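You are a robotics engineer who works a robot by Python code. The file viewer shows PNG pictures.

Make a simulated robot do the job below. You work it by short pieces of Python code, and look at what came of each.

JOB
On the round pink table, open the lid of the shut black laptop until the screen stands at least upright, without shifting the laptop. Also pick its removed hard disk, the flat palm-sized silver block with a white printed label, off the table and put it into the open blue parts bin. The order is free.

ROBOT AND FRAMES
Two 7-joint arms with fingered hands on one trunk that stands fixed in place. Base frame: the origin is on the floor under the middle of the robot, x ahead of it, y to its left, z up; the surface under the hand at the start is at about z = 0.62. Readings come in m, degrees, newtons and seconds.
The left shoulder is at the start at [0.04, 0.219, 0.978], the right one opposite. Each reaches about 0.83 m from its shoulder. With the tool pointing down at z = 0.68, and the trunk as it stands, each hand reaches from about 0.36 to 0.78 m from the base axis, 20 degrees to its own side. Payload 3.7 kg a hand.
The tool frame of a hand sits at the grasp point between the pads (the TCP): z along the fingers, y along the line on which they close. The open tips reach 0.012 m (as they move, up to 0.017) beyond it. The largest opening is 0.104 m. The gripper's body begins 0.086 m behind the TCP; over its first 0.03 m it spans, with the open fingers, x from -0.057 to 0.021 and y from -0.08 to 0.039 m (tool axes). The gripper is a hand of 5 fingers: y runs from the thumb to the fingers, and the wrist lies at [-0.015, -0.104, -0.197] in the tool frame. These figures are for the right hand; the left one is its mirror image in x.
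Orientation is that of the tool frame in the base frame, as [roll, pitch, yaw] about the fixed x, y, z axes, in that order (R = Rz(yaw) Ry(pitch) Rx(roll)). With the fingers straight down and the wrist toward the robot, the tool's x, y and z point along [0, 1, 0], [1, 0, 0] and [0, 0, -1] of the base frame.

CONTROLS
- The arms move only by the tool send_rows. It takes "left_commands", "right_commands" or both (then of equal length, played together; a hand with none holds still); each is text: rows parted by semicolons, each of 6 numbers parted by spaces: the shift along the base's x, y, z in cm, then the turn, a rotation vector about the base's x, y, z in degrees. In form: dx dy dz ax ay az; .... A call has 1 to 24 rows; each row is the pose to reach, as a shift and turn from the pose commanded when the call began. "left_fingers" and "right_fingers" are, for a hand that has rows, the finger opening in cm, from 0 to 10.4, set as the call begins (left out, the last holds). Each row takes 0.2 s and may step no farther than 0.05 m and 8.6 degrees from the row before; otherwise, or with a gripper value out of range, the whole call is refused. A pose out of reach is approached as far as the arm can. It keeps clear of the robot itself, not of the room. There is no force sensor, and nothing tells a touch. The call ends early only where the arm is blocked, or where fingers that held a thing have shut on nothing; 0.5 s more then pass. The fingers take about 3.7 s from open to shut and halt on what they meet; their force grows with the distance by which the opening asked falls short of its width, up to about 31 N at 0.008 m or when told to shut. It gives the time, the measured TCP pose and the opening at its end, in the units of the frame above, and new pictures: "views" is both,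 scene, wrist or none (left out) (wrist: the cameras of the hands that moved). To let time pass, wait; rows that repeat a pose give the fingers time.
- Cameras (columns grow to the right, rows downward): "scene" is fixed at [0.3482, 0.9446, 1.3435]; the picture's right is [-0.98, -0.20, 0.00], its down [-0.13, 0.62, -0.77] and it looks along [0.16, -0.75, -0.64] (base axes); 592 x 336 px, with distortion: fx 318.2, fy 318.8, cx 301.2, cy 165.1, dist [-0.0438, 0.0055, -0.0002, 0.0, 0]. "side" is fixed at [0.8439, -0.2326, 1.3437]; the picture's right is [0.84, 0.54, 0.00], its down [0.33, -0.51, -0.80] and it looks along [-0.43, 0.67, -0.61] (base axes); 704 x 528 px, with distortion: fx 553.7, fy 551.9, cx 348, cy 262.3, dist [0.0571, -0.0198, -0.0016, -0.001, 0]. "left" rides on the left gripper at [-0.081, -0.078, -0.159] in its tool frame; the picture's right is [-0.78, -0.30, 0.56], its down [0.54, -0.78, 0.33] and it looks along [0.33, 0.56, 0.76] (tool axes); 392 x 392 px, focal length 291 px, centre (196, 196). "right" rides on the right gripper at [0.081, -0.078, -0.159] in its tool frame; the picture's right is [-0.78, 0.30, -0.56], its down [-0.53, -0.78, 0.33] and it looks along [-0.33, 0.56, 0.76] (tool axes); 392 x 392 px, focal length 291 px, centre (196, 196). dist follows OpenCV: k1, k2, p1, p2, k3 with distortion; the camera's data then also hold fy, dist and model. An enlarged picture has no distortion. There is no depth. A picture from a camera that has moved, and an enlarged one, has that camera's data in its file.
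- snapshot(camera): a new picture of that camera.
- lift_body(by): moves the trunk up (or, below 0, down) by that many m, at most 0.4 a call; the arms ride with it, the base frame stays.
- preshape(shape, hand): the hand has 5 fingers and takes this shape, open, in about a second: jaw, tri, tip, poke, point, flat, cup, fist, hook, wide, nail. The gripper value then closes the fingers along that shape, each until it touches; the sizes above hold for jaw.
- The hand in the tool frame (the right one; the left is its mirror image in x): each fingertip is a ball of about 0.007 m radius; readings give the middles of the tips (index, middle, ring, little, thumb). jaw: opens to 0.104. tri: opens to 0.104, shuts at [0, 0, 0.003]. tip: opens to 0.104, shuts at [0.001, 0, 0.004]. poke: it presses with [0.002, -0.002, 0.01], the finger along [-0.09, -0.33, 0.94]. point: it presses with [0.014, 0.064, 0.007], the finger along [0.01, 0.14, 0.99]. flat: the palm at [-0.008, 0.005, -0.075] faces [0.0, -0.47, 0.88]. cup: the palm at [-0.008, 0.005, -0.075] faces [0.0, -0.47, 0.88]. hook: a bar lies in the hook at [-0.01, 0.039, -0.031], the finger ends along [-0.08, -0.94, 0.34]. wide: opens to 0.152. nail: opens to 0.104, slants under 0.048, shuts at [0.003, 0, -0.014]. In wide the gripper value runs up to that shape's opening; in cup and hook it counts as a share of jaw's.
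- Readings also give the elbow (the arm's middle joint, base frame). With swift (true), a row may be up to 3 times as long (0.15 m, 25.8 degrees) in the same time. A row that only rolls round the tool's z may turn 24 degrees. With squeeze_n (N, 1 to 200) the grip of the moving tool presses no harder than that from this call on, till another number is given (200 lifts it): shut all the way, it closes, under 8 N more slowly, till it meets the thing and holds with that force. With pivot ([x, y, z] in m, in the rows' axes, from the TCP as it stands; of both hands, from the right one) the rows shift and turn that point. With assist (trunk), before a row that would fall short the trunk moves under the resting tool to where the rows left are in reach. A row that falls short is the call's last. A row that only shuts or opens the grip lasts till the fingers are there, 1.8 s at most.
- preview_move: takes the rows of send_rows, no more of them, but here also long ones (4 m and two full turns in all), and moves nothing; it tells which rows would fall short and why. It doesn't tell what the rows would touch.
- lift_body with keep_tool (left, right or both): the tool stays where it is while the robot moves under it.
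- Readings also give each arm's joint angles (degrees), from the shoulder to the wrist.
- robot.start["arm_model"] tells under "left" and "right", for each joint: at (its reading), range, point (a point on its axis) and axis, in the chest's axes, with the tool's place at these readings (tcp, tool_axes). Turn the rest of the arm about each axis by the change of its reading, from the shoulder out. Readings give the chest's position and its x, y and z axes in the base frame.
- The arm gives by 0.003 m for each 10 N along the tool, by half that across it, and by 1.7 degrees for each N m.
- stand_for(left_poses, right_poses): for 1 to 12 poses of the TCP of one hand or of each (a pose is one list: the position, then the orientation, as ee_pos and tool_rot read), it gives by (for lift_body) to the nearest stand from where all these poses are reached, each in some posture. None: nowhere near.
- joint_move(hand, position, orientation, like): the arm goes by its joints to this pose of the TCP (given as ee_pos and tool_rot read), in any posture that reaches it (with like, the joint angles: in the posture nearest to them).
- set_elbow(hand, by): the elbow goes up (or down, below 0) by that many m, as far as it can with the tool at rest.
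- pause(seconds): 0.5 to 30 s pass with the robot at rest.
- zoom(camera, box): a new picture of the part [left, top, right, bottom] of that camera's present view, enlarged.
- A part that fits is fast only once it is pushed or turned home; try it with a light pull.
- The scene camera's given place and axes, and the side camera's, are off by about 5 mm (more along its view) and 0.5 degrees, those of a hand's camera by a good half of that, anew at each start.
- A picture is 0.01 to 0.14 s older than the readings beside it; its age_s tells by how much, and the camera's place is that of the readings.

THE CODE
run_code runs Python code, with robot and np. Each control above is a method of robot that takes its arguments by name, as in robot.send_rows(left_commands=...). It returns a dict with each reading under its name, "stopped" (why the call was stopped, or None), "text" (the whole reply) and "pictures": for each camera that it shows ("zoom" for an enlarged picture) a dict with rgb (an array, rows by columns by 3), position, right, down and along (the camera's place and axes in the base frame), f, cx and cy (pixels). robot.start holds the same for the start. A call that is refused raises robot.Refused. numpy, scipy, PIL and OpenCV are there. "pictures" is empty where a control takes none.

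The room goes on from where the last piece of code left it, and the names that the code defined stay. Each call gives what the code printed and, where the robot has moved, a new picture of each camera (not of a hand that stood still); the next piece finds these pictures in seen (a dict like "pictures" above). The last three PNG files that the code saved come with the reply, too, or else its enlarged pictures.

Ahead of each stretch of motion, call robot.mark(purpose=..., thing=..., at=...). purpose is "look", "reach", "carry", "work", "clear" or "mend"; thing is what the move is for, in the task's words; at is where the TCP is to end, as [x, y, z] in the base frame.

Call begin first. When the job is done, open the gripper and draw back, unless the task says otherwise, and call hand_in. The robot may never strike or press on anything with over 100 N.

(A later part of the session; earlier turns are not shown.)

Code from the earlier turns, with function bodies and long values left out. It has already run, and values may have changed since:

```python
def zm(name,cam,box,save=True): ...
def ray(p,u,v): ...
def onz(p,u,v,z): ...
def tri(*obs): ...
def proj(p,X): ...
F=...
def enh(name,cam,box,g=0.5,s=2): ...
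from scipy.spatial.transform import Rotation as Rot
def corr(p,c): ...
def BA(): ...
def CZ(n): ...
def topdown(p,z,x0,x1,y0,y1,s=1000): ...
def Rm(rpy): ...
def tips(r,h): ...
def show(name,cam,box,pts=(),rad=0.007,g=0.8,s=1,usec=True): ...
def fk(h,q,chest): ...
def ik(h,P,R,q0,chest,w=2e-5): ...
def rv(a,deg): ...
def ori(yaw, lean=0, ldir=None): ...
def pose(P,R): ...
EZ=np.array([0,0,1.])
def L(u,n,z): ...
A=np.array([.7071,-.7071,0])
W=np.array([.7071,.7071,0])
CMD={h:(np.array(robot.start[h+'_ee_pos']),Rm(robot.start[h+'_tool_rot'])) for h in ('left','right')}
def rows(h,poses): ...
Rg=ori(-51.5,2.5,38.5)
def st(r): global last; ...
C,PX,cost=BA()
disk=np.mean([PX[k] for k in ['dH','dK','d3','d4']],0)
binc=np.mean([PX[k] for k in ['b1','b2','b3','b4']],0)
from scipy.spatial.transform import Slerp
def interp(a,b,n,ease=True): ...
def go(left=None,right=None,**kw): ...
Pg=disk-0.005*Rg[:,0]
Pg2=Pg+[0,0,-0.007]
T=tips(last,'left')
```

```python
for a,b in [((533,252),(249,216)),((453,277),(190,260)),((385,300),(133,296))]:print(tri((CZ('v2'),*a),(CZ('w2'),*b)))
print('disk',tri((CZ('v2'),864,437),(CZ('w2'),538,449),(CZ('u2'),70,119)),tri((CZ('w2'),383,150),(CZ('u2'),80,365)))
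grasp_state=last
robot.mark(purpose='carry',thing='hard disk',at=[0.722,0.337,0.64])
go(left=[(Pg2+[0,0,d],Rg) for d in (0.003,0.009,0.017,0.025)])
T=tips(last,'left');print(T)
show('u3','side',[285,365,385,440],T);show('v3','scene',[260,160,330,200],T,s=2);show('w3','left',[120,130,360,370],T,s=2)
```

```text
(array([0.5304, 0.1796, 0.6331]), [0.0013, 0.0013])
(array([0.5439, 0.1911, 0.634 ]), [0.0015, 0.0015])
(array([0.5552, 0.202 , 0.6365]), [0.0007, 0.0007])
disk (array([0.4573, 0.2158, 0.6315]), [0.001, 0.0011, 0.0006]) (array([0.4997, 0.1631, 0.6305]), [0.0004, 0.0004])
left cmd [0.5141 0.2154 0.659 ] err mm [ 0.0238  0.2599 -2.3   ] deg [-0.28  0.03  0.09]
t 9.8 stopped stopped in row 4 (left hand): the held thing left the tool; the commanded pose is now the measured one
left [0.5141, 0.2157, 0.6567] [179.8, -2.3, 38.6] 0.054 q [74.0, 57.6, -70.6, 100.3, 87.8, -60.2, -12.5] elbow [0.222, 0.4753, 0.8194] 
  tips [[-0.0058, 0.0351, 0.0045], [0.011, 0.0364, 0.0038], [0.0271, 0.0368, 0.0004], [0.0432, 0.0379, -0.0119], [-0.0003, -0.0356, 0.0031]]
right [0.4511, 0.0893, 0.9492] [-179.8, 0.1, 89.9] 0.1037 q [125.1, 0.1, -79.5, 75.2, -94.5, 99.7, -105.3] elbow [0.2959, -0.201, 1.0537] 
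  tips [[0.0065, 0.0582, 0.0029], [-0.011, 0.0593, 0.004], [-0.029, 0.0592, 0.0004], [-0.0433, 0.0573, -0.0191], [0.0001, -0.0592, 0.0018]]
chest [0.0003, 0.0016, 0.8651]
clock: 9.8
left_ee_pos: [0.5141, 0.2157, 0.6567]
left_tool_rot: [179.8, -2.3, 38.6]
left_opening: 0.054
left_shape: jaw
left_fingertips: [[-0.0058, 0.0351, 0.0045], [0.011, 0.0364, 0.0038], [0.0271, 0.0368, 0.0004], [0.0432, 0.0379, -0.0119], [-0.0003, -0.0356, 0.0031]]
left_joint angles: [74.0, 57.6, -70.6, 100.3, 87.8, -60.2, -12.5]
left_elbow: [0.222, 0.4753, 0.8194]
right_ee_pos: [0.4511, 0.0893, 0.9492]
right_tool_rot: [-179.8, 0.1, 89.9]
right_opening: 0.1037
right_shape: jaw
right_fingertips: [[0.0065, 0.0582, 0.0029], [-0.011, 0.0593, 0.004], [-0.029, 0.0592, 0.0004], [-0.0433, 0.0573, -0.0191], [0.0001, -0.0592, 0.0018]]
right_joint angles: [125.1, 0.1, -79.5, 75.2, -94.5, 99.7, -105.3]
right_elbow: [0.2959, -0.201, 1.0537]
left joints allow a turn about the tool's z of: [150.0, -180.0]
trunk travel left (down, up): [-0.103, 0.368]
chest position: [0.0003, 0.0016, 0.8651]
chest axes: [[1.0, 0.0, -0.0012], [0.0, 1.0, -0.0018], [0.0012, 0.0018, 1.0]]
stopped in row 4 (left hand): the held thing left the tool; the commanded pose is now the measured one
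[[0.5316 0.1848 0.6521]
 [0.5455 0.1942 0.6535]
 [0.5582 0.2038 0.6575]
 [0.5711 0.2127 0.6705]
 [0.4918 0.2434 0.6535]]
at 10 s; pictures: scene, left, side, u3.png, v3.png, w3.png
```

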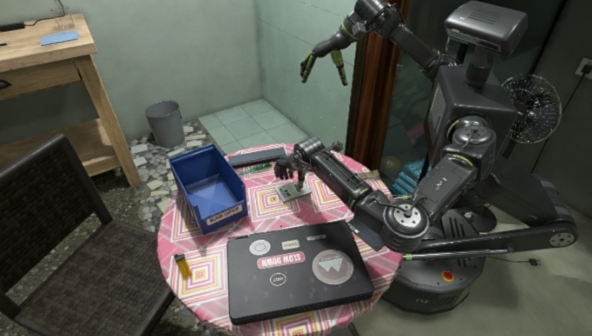

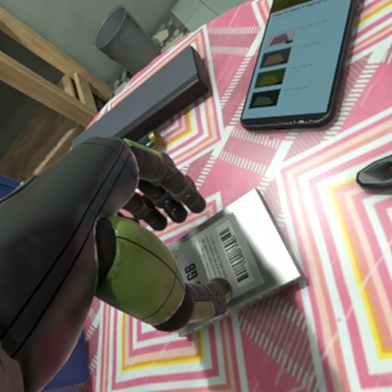

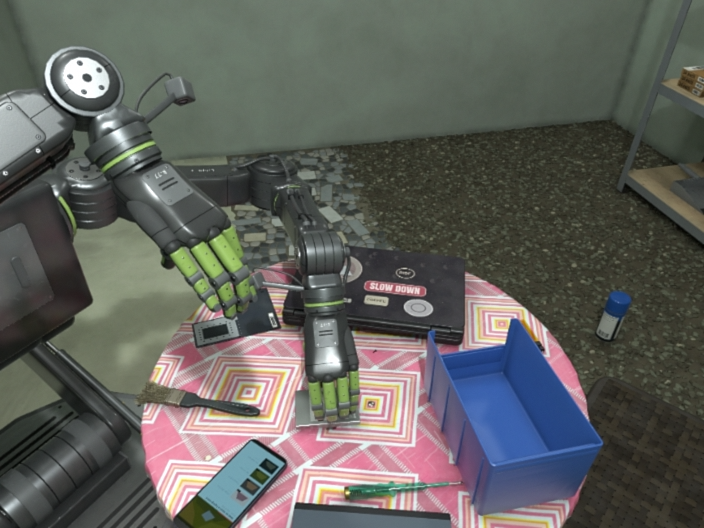

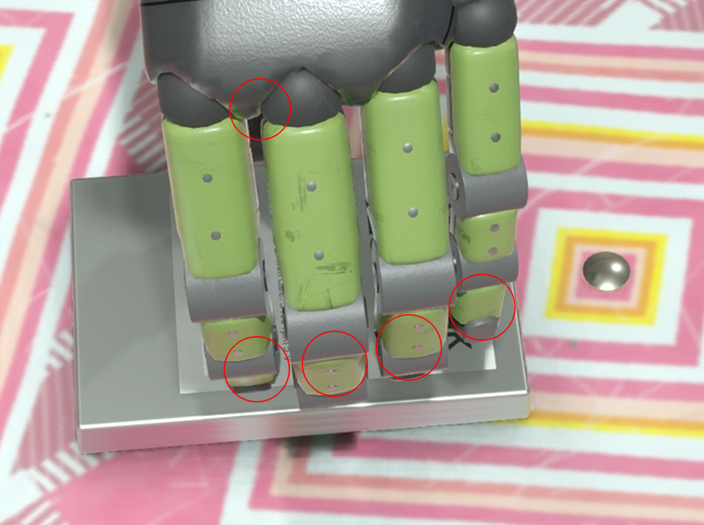

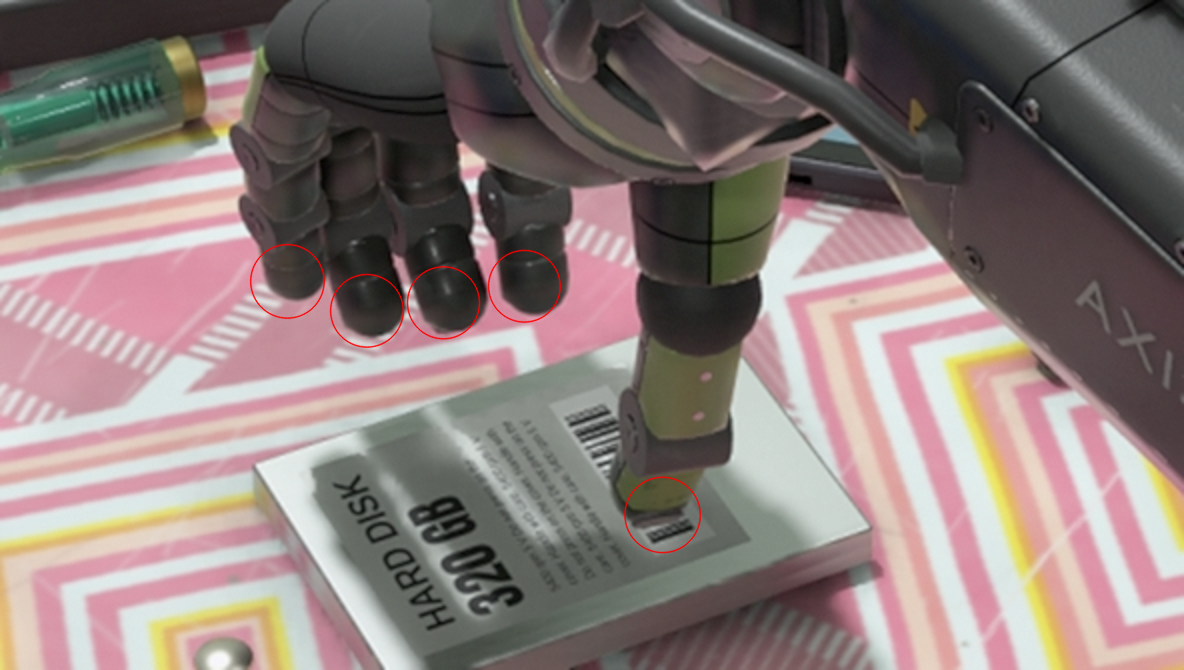

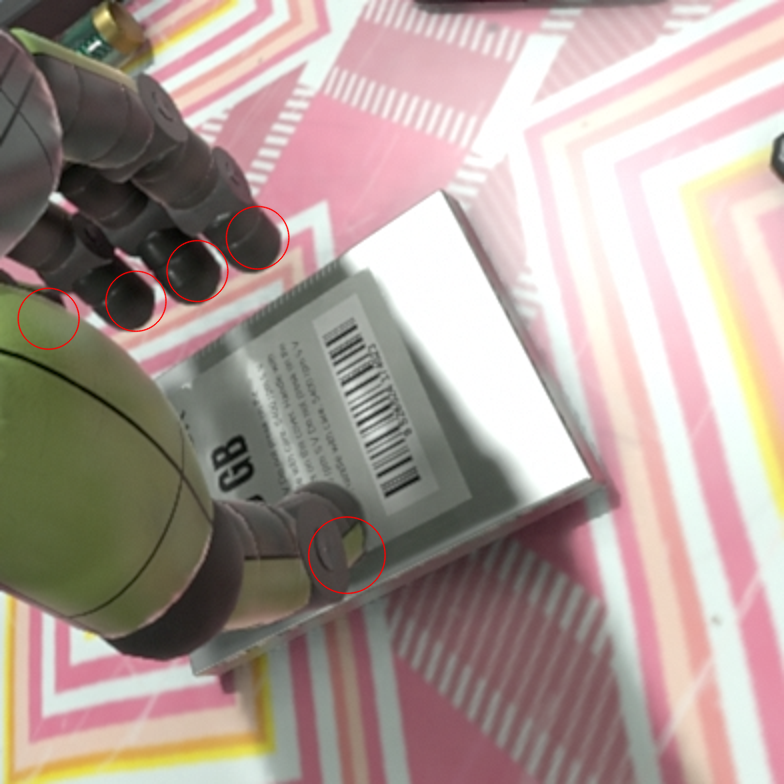

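```python
CMD['left']=(np.array(last['left_ee_pos']),Rm(last['left_tool_rot']))
s=robot.snapshot(camera='left');print(s.keys(),s['text'])
for i,(a,b) in enumerate([((532,279),(254,243)),((450,297),(193,274)),((370,303),(130,303))]):
    X,e=tri((CZ('v3'),*a),(CZ('w3'),*b));print(X,e,(X-T[i])@Rg)
X,e=tri((CZ('v3'),652,485),(CZ('w3'),330,518));print(X,e,(X-T[4])@Rg)
for u,v in [(72,180),(79,426),(528,394)]:print(onz(CZ('u3'),u,v,0.6318))
print(robot.preview_move(left_commands='0 0 0 0 0 0')['text'])
show('x1','right',[0,130,110,250],T,s=2);show('x2','left',[190,255,260,325],T,s=2);show('x3','scene',[285,178,320,198],T,s=2)
```

```text
dict_keys(['stopped', 'text', 'taken', 'pictures']) taken
[0.5293 0.1869 0.6558] [0.0002, 0.0002] [-0.0003 -0.0031 -0.0038]
[0.5437 0.1957 0.6565] [0.0, 0.0] [-0.0004 -0.0023 -0.003 ]
[0.5571 0.2048 0.6603] [0.0001, 0.0001] [-0.0002 -0.0015 -0.0028]
[0.4951 0.238  0.6556] [0.0004, 0.0004] [-0.0007  0.0063 -0.0022]
[0.4563 0.2172 0.6318]
[0.4985 0.1637 0.6318]
[0.5765 0.224  0.6318]
every row is in reach
left fingertips at the last pose, as now bent (base frame): [[0.532, 0.185, 0.653], [0.546, 0.195, 0.654], [0.559, 0.204, 0.658], [0.572, 0.213, 0.671], [0.493, 0.244, 0.654]]
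at 10 s; pictures: scene, side, x1.png, x2.png, x3.png
```

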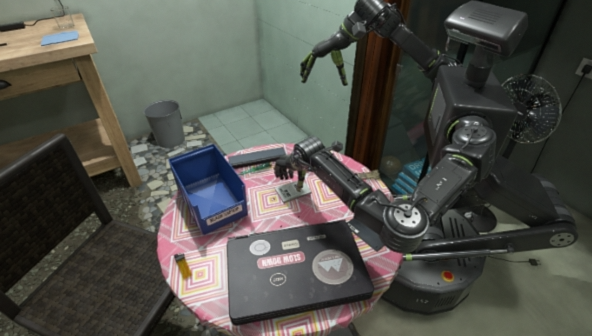

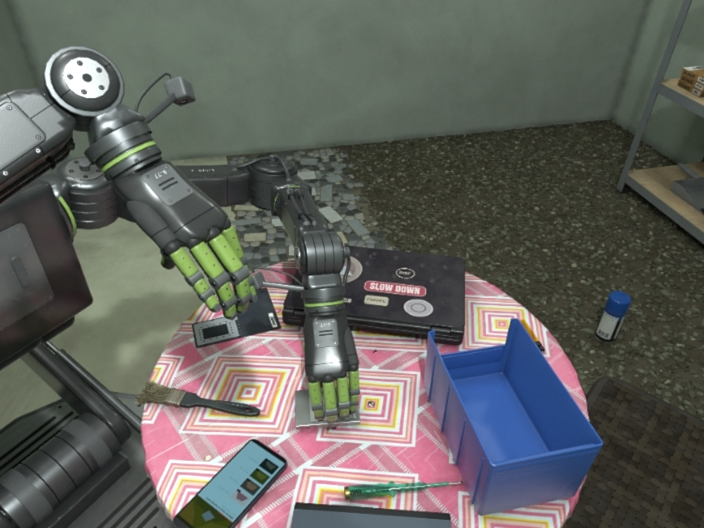

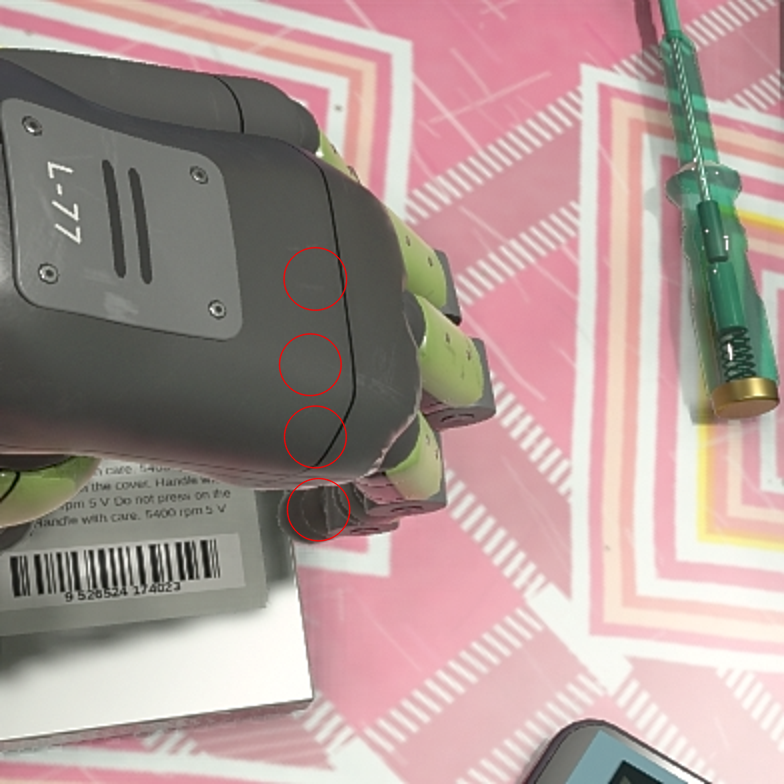

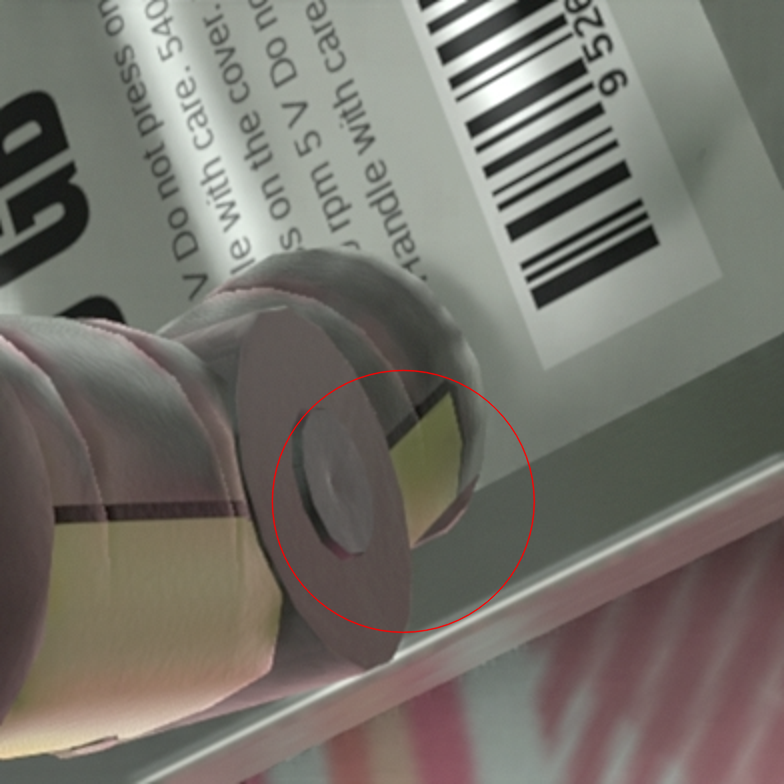

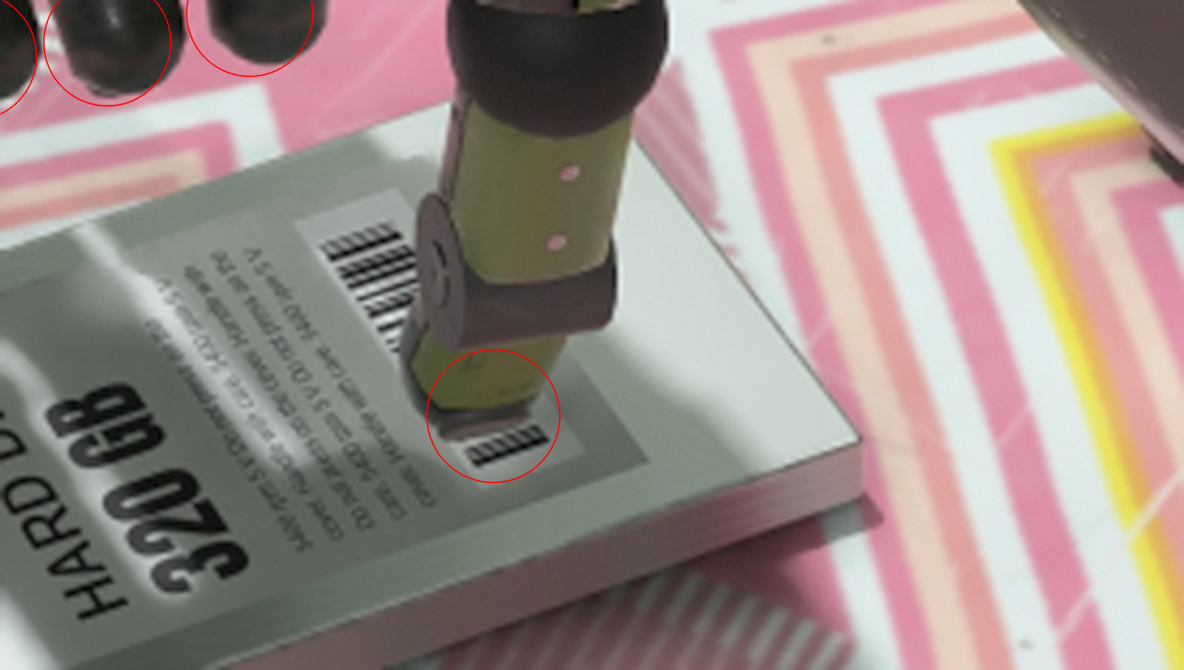

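```python
CMD['left']=(CMD['left'][0]+[.0008,.0004,.0006],CMD['left'][1])
disk=np.array([0.5164,0.2206,0.6318])
def leanR(lean,ldir):
    l=np.radians(ldir);return rv([np.sin(l),-np.cos(l),0],lean)
Rg=leanR(-1.0,-52)@ori(-52,-2,38)
Pg=disk-0.004*Rg[:,0];Pg[2]=0.6293
robot.mark(purpose='mend',thing='hard disk',at=[float(x) for x in Pg])
a=CMD['left'];mid=(np.r_[Pg[:2],0.647],Rg)
go(left=interp(a,mid,4,False)+interp(mid,(Pg,Rg),3),left_fingers=8.3,squeeze_n=10)
T=tips(last,'left');print(T)
show('u2','side',[285,375,385,450],T);show('v2','scene',[260,165,330,205],T,s=2);show('w2','left',[120,130,360,370],T,s=2)
```

```text
left cmd [0.5133 0.2181 0.6293] err mm [1.3486 0.3631 3.2   ] deg [-0.01 -0.64  0.18]
t 11.4 stopped None
left [0.5146, 0.2185, 0.6325] [-179.4, 1.5, 38.2] 0.0833 q [71.3, 56.4, -70.6, 96.2, 91.2, -59.9, -16.1] elbow [0.2225, 0.473, 0.8124] 
  tips [[-0.0057, 0.0495, 0.0043], [0.0102, 0.0487, 0.0037], [0.0272, 0.0489, -0.0004], [0.0419, 0.0471, -0.0144], [-0.0002, -0.049, 0.0028]]
right [0.4505, 0.0892, 0.9495] [-179.8, 0.1, 89.9] 0.1037 q [125.1, 0.1, -79.5, 75.2, -94.5, 99.7, -105.3] elbow [0.2959, -0.201, 1.0537] 
  tips [[0.0065, 0.0582, 0.0029], [-0.011, 0.0593, 0.004], [-0.029, 0.0592, 0.0004], [-0.0433, 0.0573, -0.0191], [0.0001, -0.0592, 0.0018]]
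chest [-0.0002, 0.0015, 0.8652]
[[0.5406 0.176  0.6278]
 [0.5526 0.1865 0.628 ]
 [0.5662 0.1969 0.6317]
 [0.577  0.2075 0.6453]
 [0.4841 0.2569 0.6302]]
at 11 s; pictures: scene, left, side, u2.png, v2.png, w2.png
```

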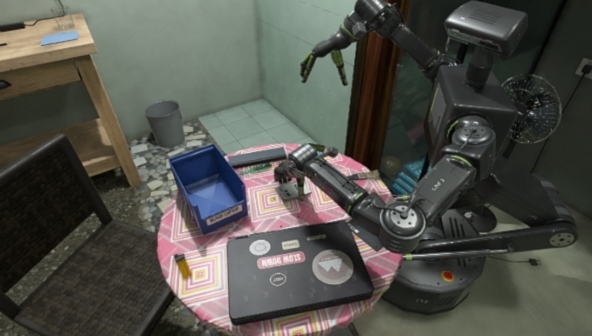

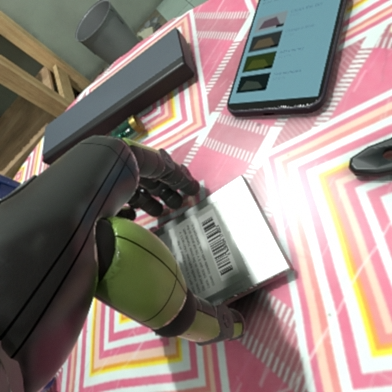

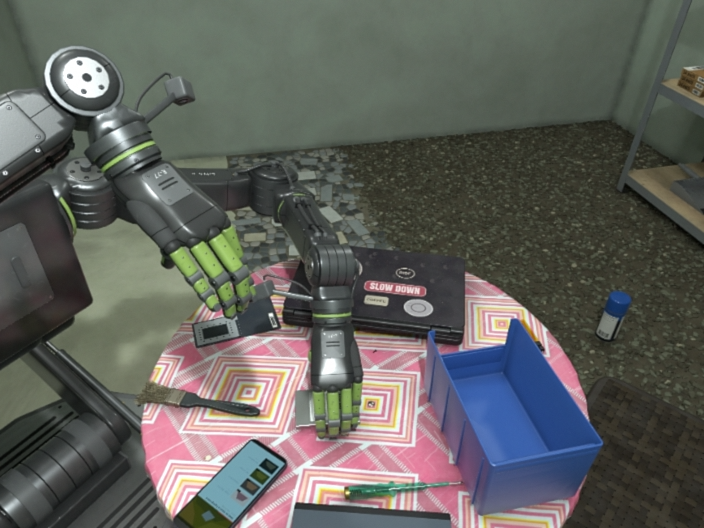

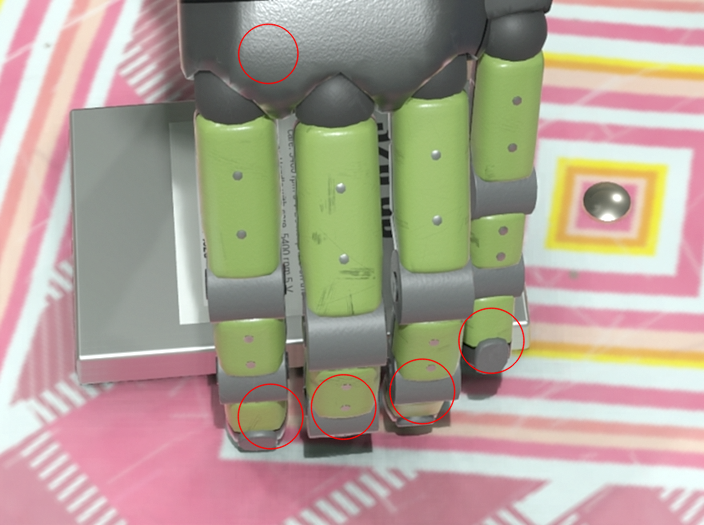

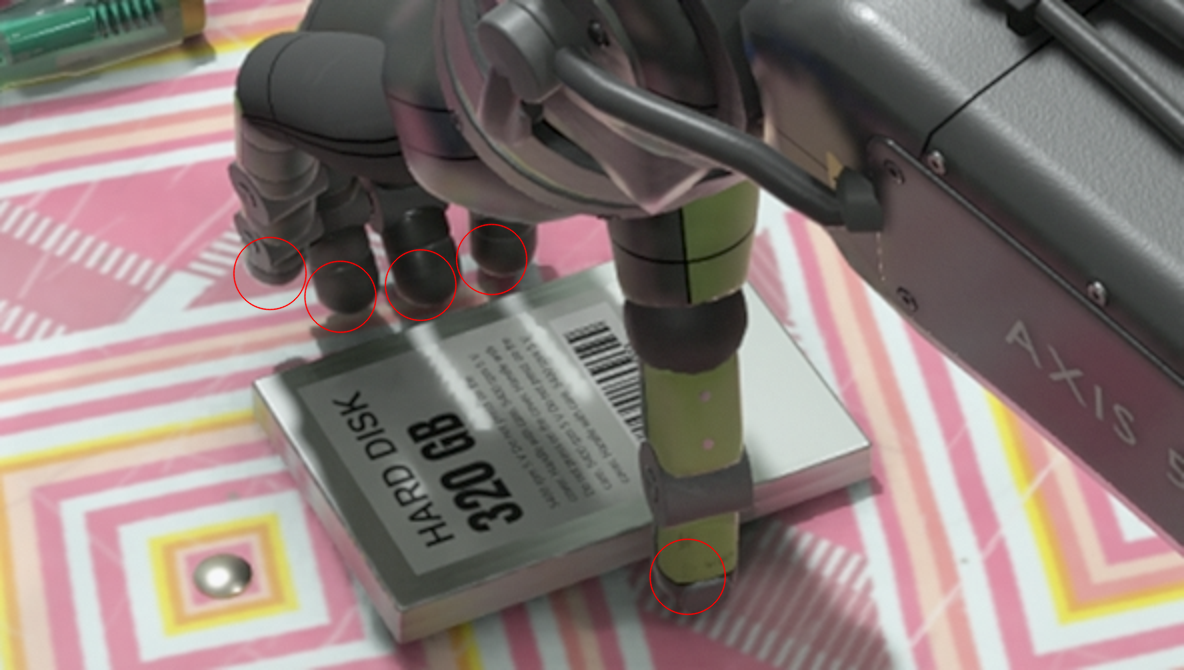

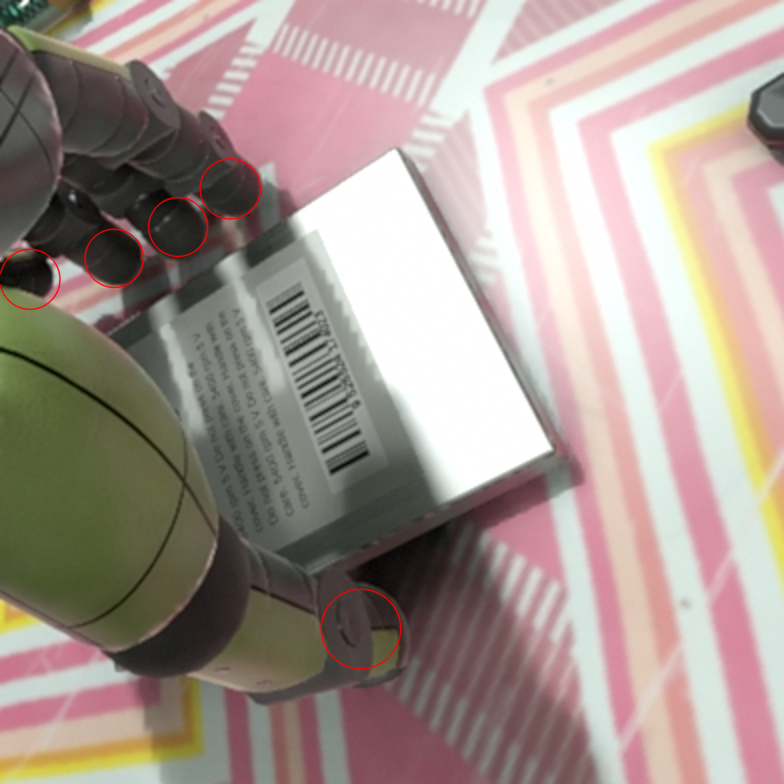

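```python
go(left=[(Pg,Rg)],left_fingers=5.6,squeeze_n=10)
T=tips(last,'left');print(T)
show('u2','side',[300,400,370,452]);show('v2','scene',[268,172,322,203],s=2);show('w2','left',[120,140,320,340],s=2)
```

```text
left cmd [0.5133 0.2181 0.6293] err mm [ 1.3486 -0.0369  2.9   ] deg [-0.23 -0.68  0.08]
t 12.5 stopped None
left [0.5146, 0.2181, 0.6322] [-179.6, 1.6, 38.1] 0.0662 q [71.2, 56.4, -70.6, 96.3, 91.3, -59.8, -16.3] elbow [0.2225, 0.473, 0.8124] 
  tips [[-0.0055, 0.0404, 0.0041], [0.0112, 0.0403, 0.0039], [0.0281, 0.0392, -0.0004], [0.0424, 0.0375, -0.0114], [-0.0001, -0.0396, 0.0024]]
right [0.4507, 0.0893, 0.9493] [-179.8, 0.1, 89.9] 0.1037 q [125.1, 0.0, -79.5, 75.2, -94.5, 99.7, -105.3] elbow [0.2959, -0.201, 1.0537] 
  tips [[0.0065, 0.0582, 0.0029], [-0.011, 0.0593, 0.004], [-0.029, 0.0592, 0.0004], [-0.0433, 0.0573, -0.0191], [0.0001, -0.0592, 0.0018]]
chest [-0.0002, 0.0014, 0.8652]
[[0.5351 0.1829 0.628 ]
 [0.5482 0.1932 0.6277]
 [0.5609 0.2046 0.6315]
 [0.5714 0.2149 0.6421]
 [0.49   0.2492 0.6301]]
at 13 s; pictures: scene, left, side, u2.png, v2.png, w2.png
```

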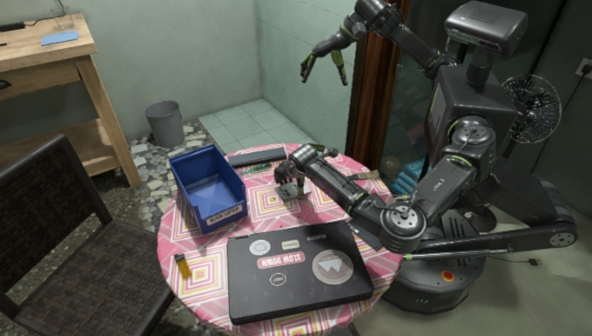

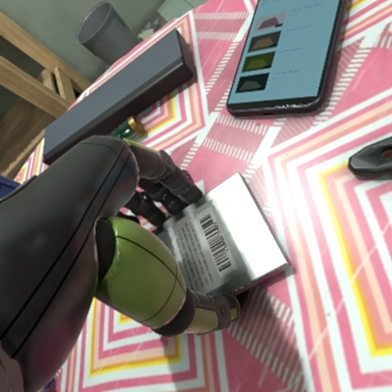

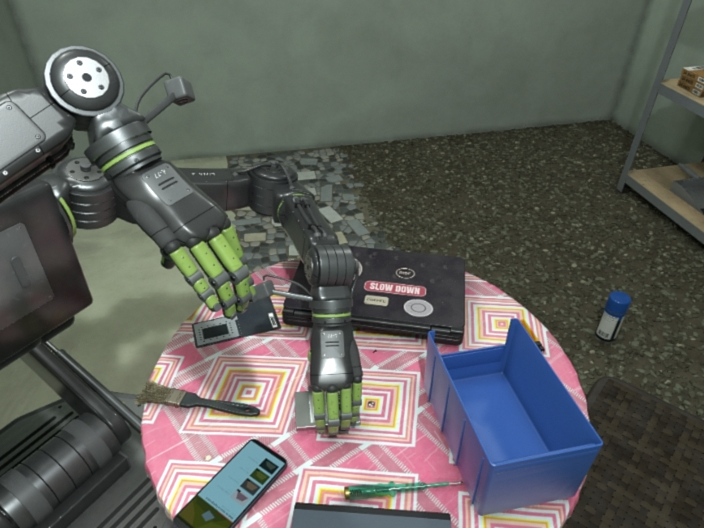

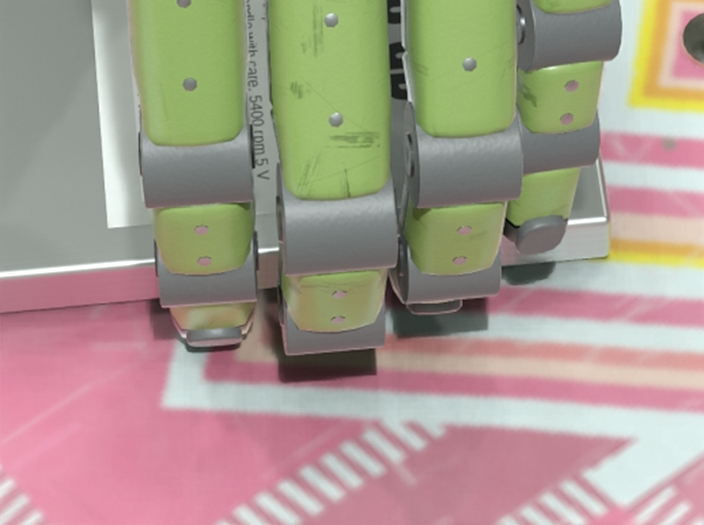

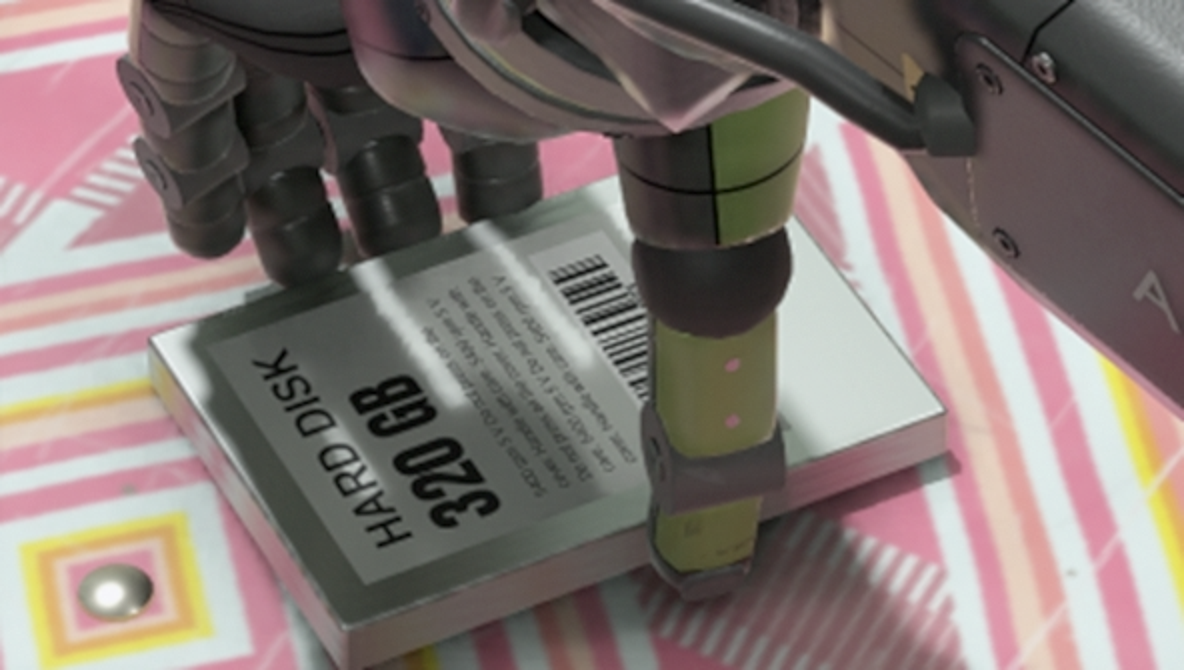

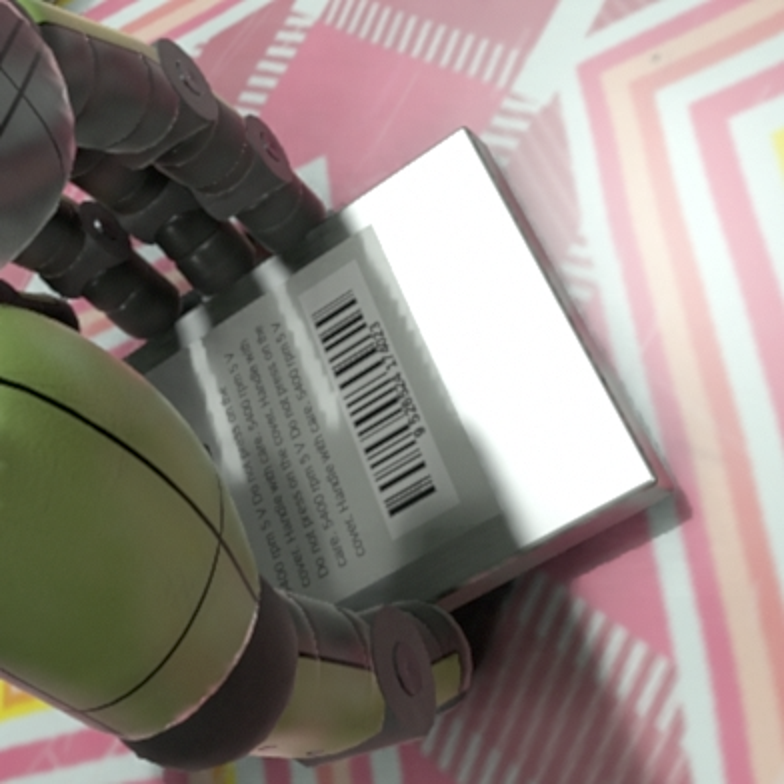

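```python
grasp_state=last
dc=[onz(CZ('v2'),*uv,0.6318) for uv in [(149,340),(344,627),(946,411)]];print(dc)
robot.mark(purpose='carry',thing='hard disk',at=[0.722,0.337,0.64])
go(left=[(Pg+[0,0,d],Rg) for d in (0.003,0.007,0.013,0.020)])
show('u3','side',[285,370,385,445]);show('v3','scene',[264,166,326,201],s=2);show('w3','left',[120,140,320,340],s=2)
```

```text
[array([0.5773, 0.224 , 0.6318]), array([0.5343, 0.2759, 0.6318]), array([0.4577, 0.2147, 0.6318])]
left cmd [0.5133 0.2181 0.6493] err mm [-1.5514 -1.0369  1.3   ] deg [-0.1  -0.2   0.07]
t 13.7 stopped None
left [0.5117, 0.2171, 0.6506] [-179.2, 1.9, 38.1] 0.0656 q [73.1, 56.3, -69.6, 96.5, 92.1, -62.5, -15.3] elbow [0.2242, 0.4758, 0.8201] 
  tips [[-0.0055, 0.0404, 0.0041], [0.0112, 0.0403, 0.0039], [0.0281, 0.0392, -0.0004], [0.0419, 0.0365, -0.0119], [-0.0001, -0.0396, 0.0024]]
right [0.4511, 0.0893, 0.9493] [-179.8, 0.1, 89.9] 0.1037 q [125.2, 0.1, -79.5, 75.2, -94.5, 99.7, -105.3] elbow [0.2959, -0.201, 1.0537] 
  tips [[0.0065, 0.0582, 0.0029], [-0.011, 0.0593, 0.004], [-0.029, 0.0592, 0.0004], [-0.0433, 0.0573, -0.0191], [0.0001, -0.0592, 0.0018]]
chest [0.0004, 0.0016, 0.8652]
at 14 s; pictures: scene, left, side, u3.png, v3.png, w3.png
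```

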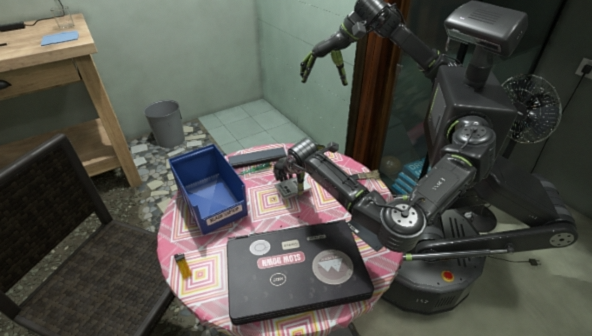

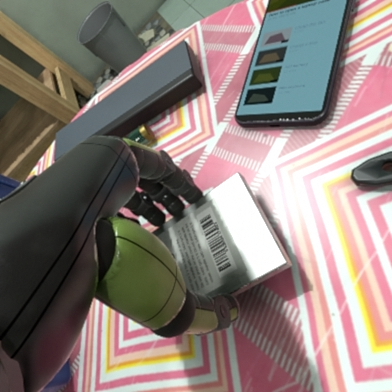

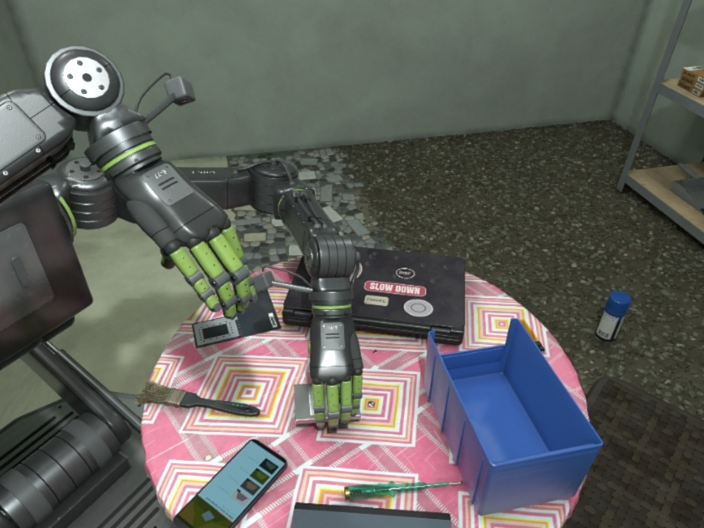

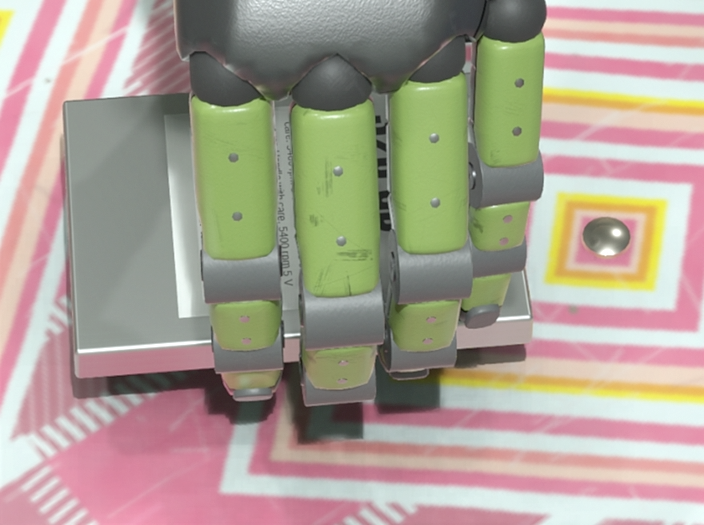

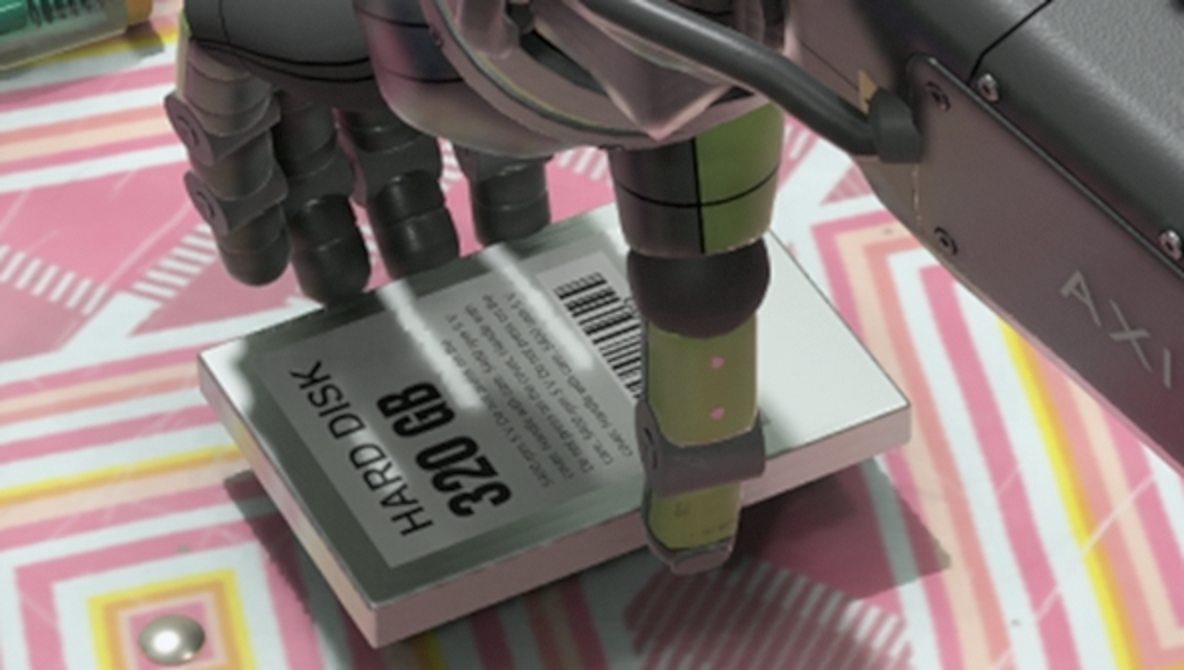

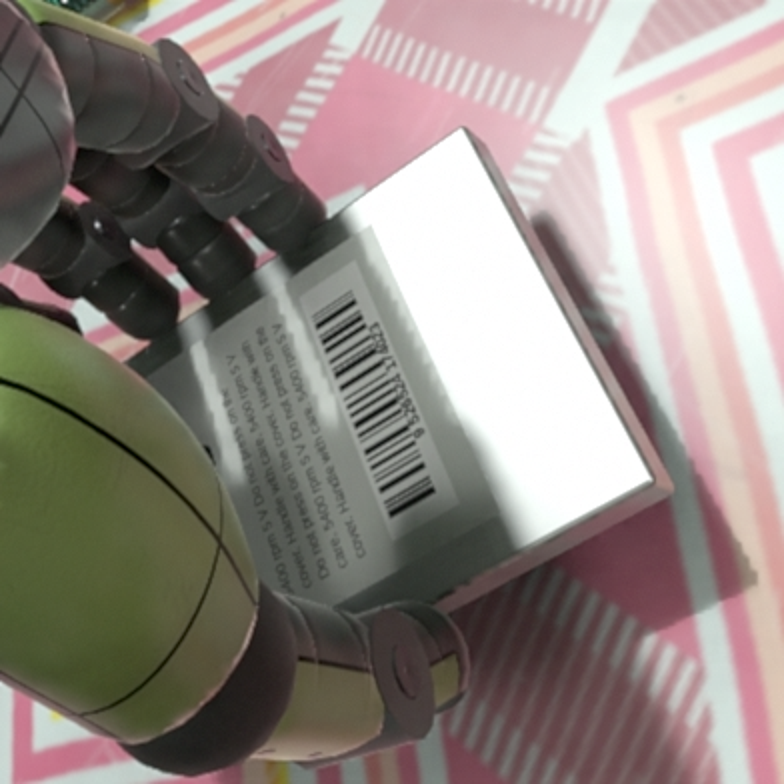

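```python
from scipy.optimize import minimize
Pgs=np.array(grasp_state['left_ee_pos']);Rgs=Rm(grasp_state['left_tool_rot'])
dc4=np.array(dc+[dc[0]+dc[2]-dc[1]]);dc8=np.vstack([dc4,dc4-[0,0,.0095]]);DT=(dc8-Pgs)@Rgs;print(DT)
HP=np.array([[0,-.048,.002,.009],[-.003,-.052,-.02,.009],[-.005,-.045,-.06,.012],[-.008,.052,-.012,.009],[-.012,.052,-.03,.009],[.011,.057,-.01,.009],[.008,.06,-.03,.009],[.028,.055,-.03,.009],[.042,.045,-.014,.008],[.048,.046,-.04,.008],[.048,.025,-.065,.01],[-.021,-.08,-.116,0],[.057,.01,-.1,0]])
HP=np.vstack([HP,np.c_[DT,np.zeros(8)]]);up=Rgs.T@EZ
sh=np.array(last['chest position'])+[0.0395,0.2169,0.0011]
def ev(P,R):
    X=P+HP[:,:3]@R.T-binc
    return np.array([(0.069-X@W-HP[:,3]).min(),(0.069+X@W-HP[:,3]).min(),(0.112+X@A-HP[:,3])[HP[:,2]>-.07].min()]),np.linalg.norm(P+R@np.array([.015,-.104,-.197])-sh),np.degrees(np.arccos((R@up)[2]))
def mk(x):
    P=binc+x[0]/100*A+x[1]/100*W;P[2]=0.638;return P,leanR(x[3],0)@leanR(x[4],90)@ori(x[2])
for cl,dm in [(0.006,0.603),(0.008,0.603),(0.008,0.599),(0.006,0.606)]:
    s=minimize(lambda x:ev(*mk(x))[2]**2,[-4,-.8,-25,5,1],constraints=[{'type':'ineq','fun':lambda x:100*np.r_[ev(*mk(x))[0]-cl,dm-ev(*mk(x))[1]]}],method='SLSQP')
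    print(cl,dm,s.x.round(1),mk(s.x)[0],ev(*mk(s.x)))
```

```text
[[ 0.053   0.0341 -0.0013]
 [ 0.0512 -0.0334 -0.0008]
 [-0.0469 -0.0324  0.0019]
 [-0.0451  0.035   0.0014]
 [ 0.0532  0.0342  0.0082]
 [ 0.0514 -0.0333  0.0087]
 [-0.0466 -0.0323  0.0114]
 [-0.0448  0.0351  0.0109]]
0.006 0.603 [ -5.1  -0.7 -19.9   1.9   0.3] [0.7143 0.3471 0.638 ] (array([0.006, 0.006, 0.006]), np.float64(0.6030000000110173), np.float64(3.245012869623675))
0.008 0.603 [ -4.7  -0.6 -23.9   4.5   0.3] [0.718  0.3449 0.638 ] (array([0.008, 0.008, 0.008]), np.float64(0.602999999999854), np.float64(5.75018606945498))
0.008 0.599 [ -4.6  -0.6 -23.8   6.9  -1.7] [0.7188 0.3445 0.638 ] (array([0.008, 0.008, 0.008]), np.float64(0.5990000006167528), np.float64(7.902497839967155))
0.006 0.606 [ -5.1  -0.7 -20.7   1.4  -0. ] [0.7145 0.3468 0.638 ] (array([0.006, 0.006, 0.006]), np.float64(0.6060000000311477), np.float64(2.6690572305356577))
at 14 s; pictures: none, as the robot has not moved
```

```python
from scipy.interpolate import PchipInterpolator,CubicSpline
def spline(way,n,ease=0.8):
    P=np.array([w[0] for w in way]);Rb=way[0][1]
    V=np.array([Rot.from_matrix(w[1]@Rb.T).as_rotvec() for w in way])
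    d=np.r_[0,np.cumsum(np.maximum(np.linalg.norm(np.diff(P,axis=0),axis=1),0.3*np.linalg.norm(np.diff(V,axis=0),axis=1)))];d/=d[-1]
    f=PchipInterpolator(d,np.c_[P,V]);s=np.arange(1,n+1)/n;s=(1-ease)*s+ease*(3*s*s-2*s**3)
    return [(x[:3],Rot.from_rotvec(x[3:]).as_matrix()@Rb) for x in f(s)]
Pp,Rp=mk([-4.9,-0.65,-22,3.3,0.3]);print(Pp,ev(Pp,Rp))
Rh=leanR(3,15)@Rp
Ph=np.r_[Pp[:2],0.768];print(ev(Ph,Rh))
path=spline([CMD['left'],(np.array([.522,.224,.72]),ori(-48,0,15)),(np.array([.568,.252,.781]),ori(-40,2,15)),(np.array([.65,.305,.792]),ori(-29,5,15)),(np.array([.707,.341,.783]),Rh),(Ph,Rh)],15)
pv=robot.preview_move(left_commands=rows('left',path+interp((Ph,Rh),(Pp,Rp),6)));print(pv['text'])
if pv['text'].startswith('every'):
    robot.mark(purpose='carry',thing='hard disk',at=[float(x) for x in Pp])
    go(left=path)
    pts=list(Pp+DT[4:]@Rp.T)
    show('u3','side',[400,280,620,500],pts,rad=.002);show('v3','scene',[160,135,270,235],pts,rad=.002,s=2);show('w3','left',[100,100,392,392],pts,rad=.002,s=2)
```

```text
[0.7159 0.3461 0.638 ] (array([0.0072, 0.0068, 0.0066]), np.float64(0.6024842116893239), np.float64(4.571708079553933))
(array([0.0092, 0.0019, 0.0062]), np.float64(0.5980784352824697), np.float64(7.561908688641821))
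every row is in reach
left fingertips at the last pose, as now bent (base frame): [[0.751, 0.326, 0.636], [0.758, 0.341, 0.636], [0.763, 0.357, 0.641], [0.765, 0.371, 0.653], [0.679, 0.361, 0.633]]
left cmd [0.7159 0.3461 0.768 ] err mm [ 1.2164  1.1707 -1.3   ] deg [-0.03 -0.04 -0.05]
t 17.3 stopped None
left [0.7171, 0.3473, 0.7667] [174.6, -3.3, 68.1] 0.0673 q [92.0, 31.5, -64.1, 32.8, 82.2, -65.5, -26.0] elbow [0.3183, 0.3692, 0.885] 
  tips [[-0.0055, 0.0404, 0.0041], [0.011, 0.0402, 0.0033], [0.0281, 0.0392, -0.0004], [0.0419, 0.0365, -0.0119], [0.0009, -0.0392, 0.0029]]
right [0.4511, 0.0894, 0.9492] [-179.8, 0.1, 89.9] 0.1037 q [125.2, 0.1, -79.4, 75.4, -94.5, 99.8, -105.1] elbow [0.2959, -0.201, 1.0537] 
  tips [[0.0065, 0.0582, 0.0029], [-0.011, 0.0593, 0.004], [-0.029, 0.0592, 0.0004], [-0.0433, 0.0573, -0.0191], [0.0001, -0.0592, 0.0018]]
chest [0.0032, 0.0009, 0.8656]
at 17 s; pictures: scene, left, side, u3.png, v3.png, w3.png
```

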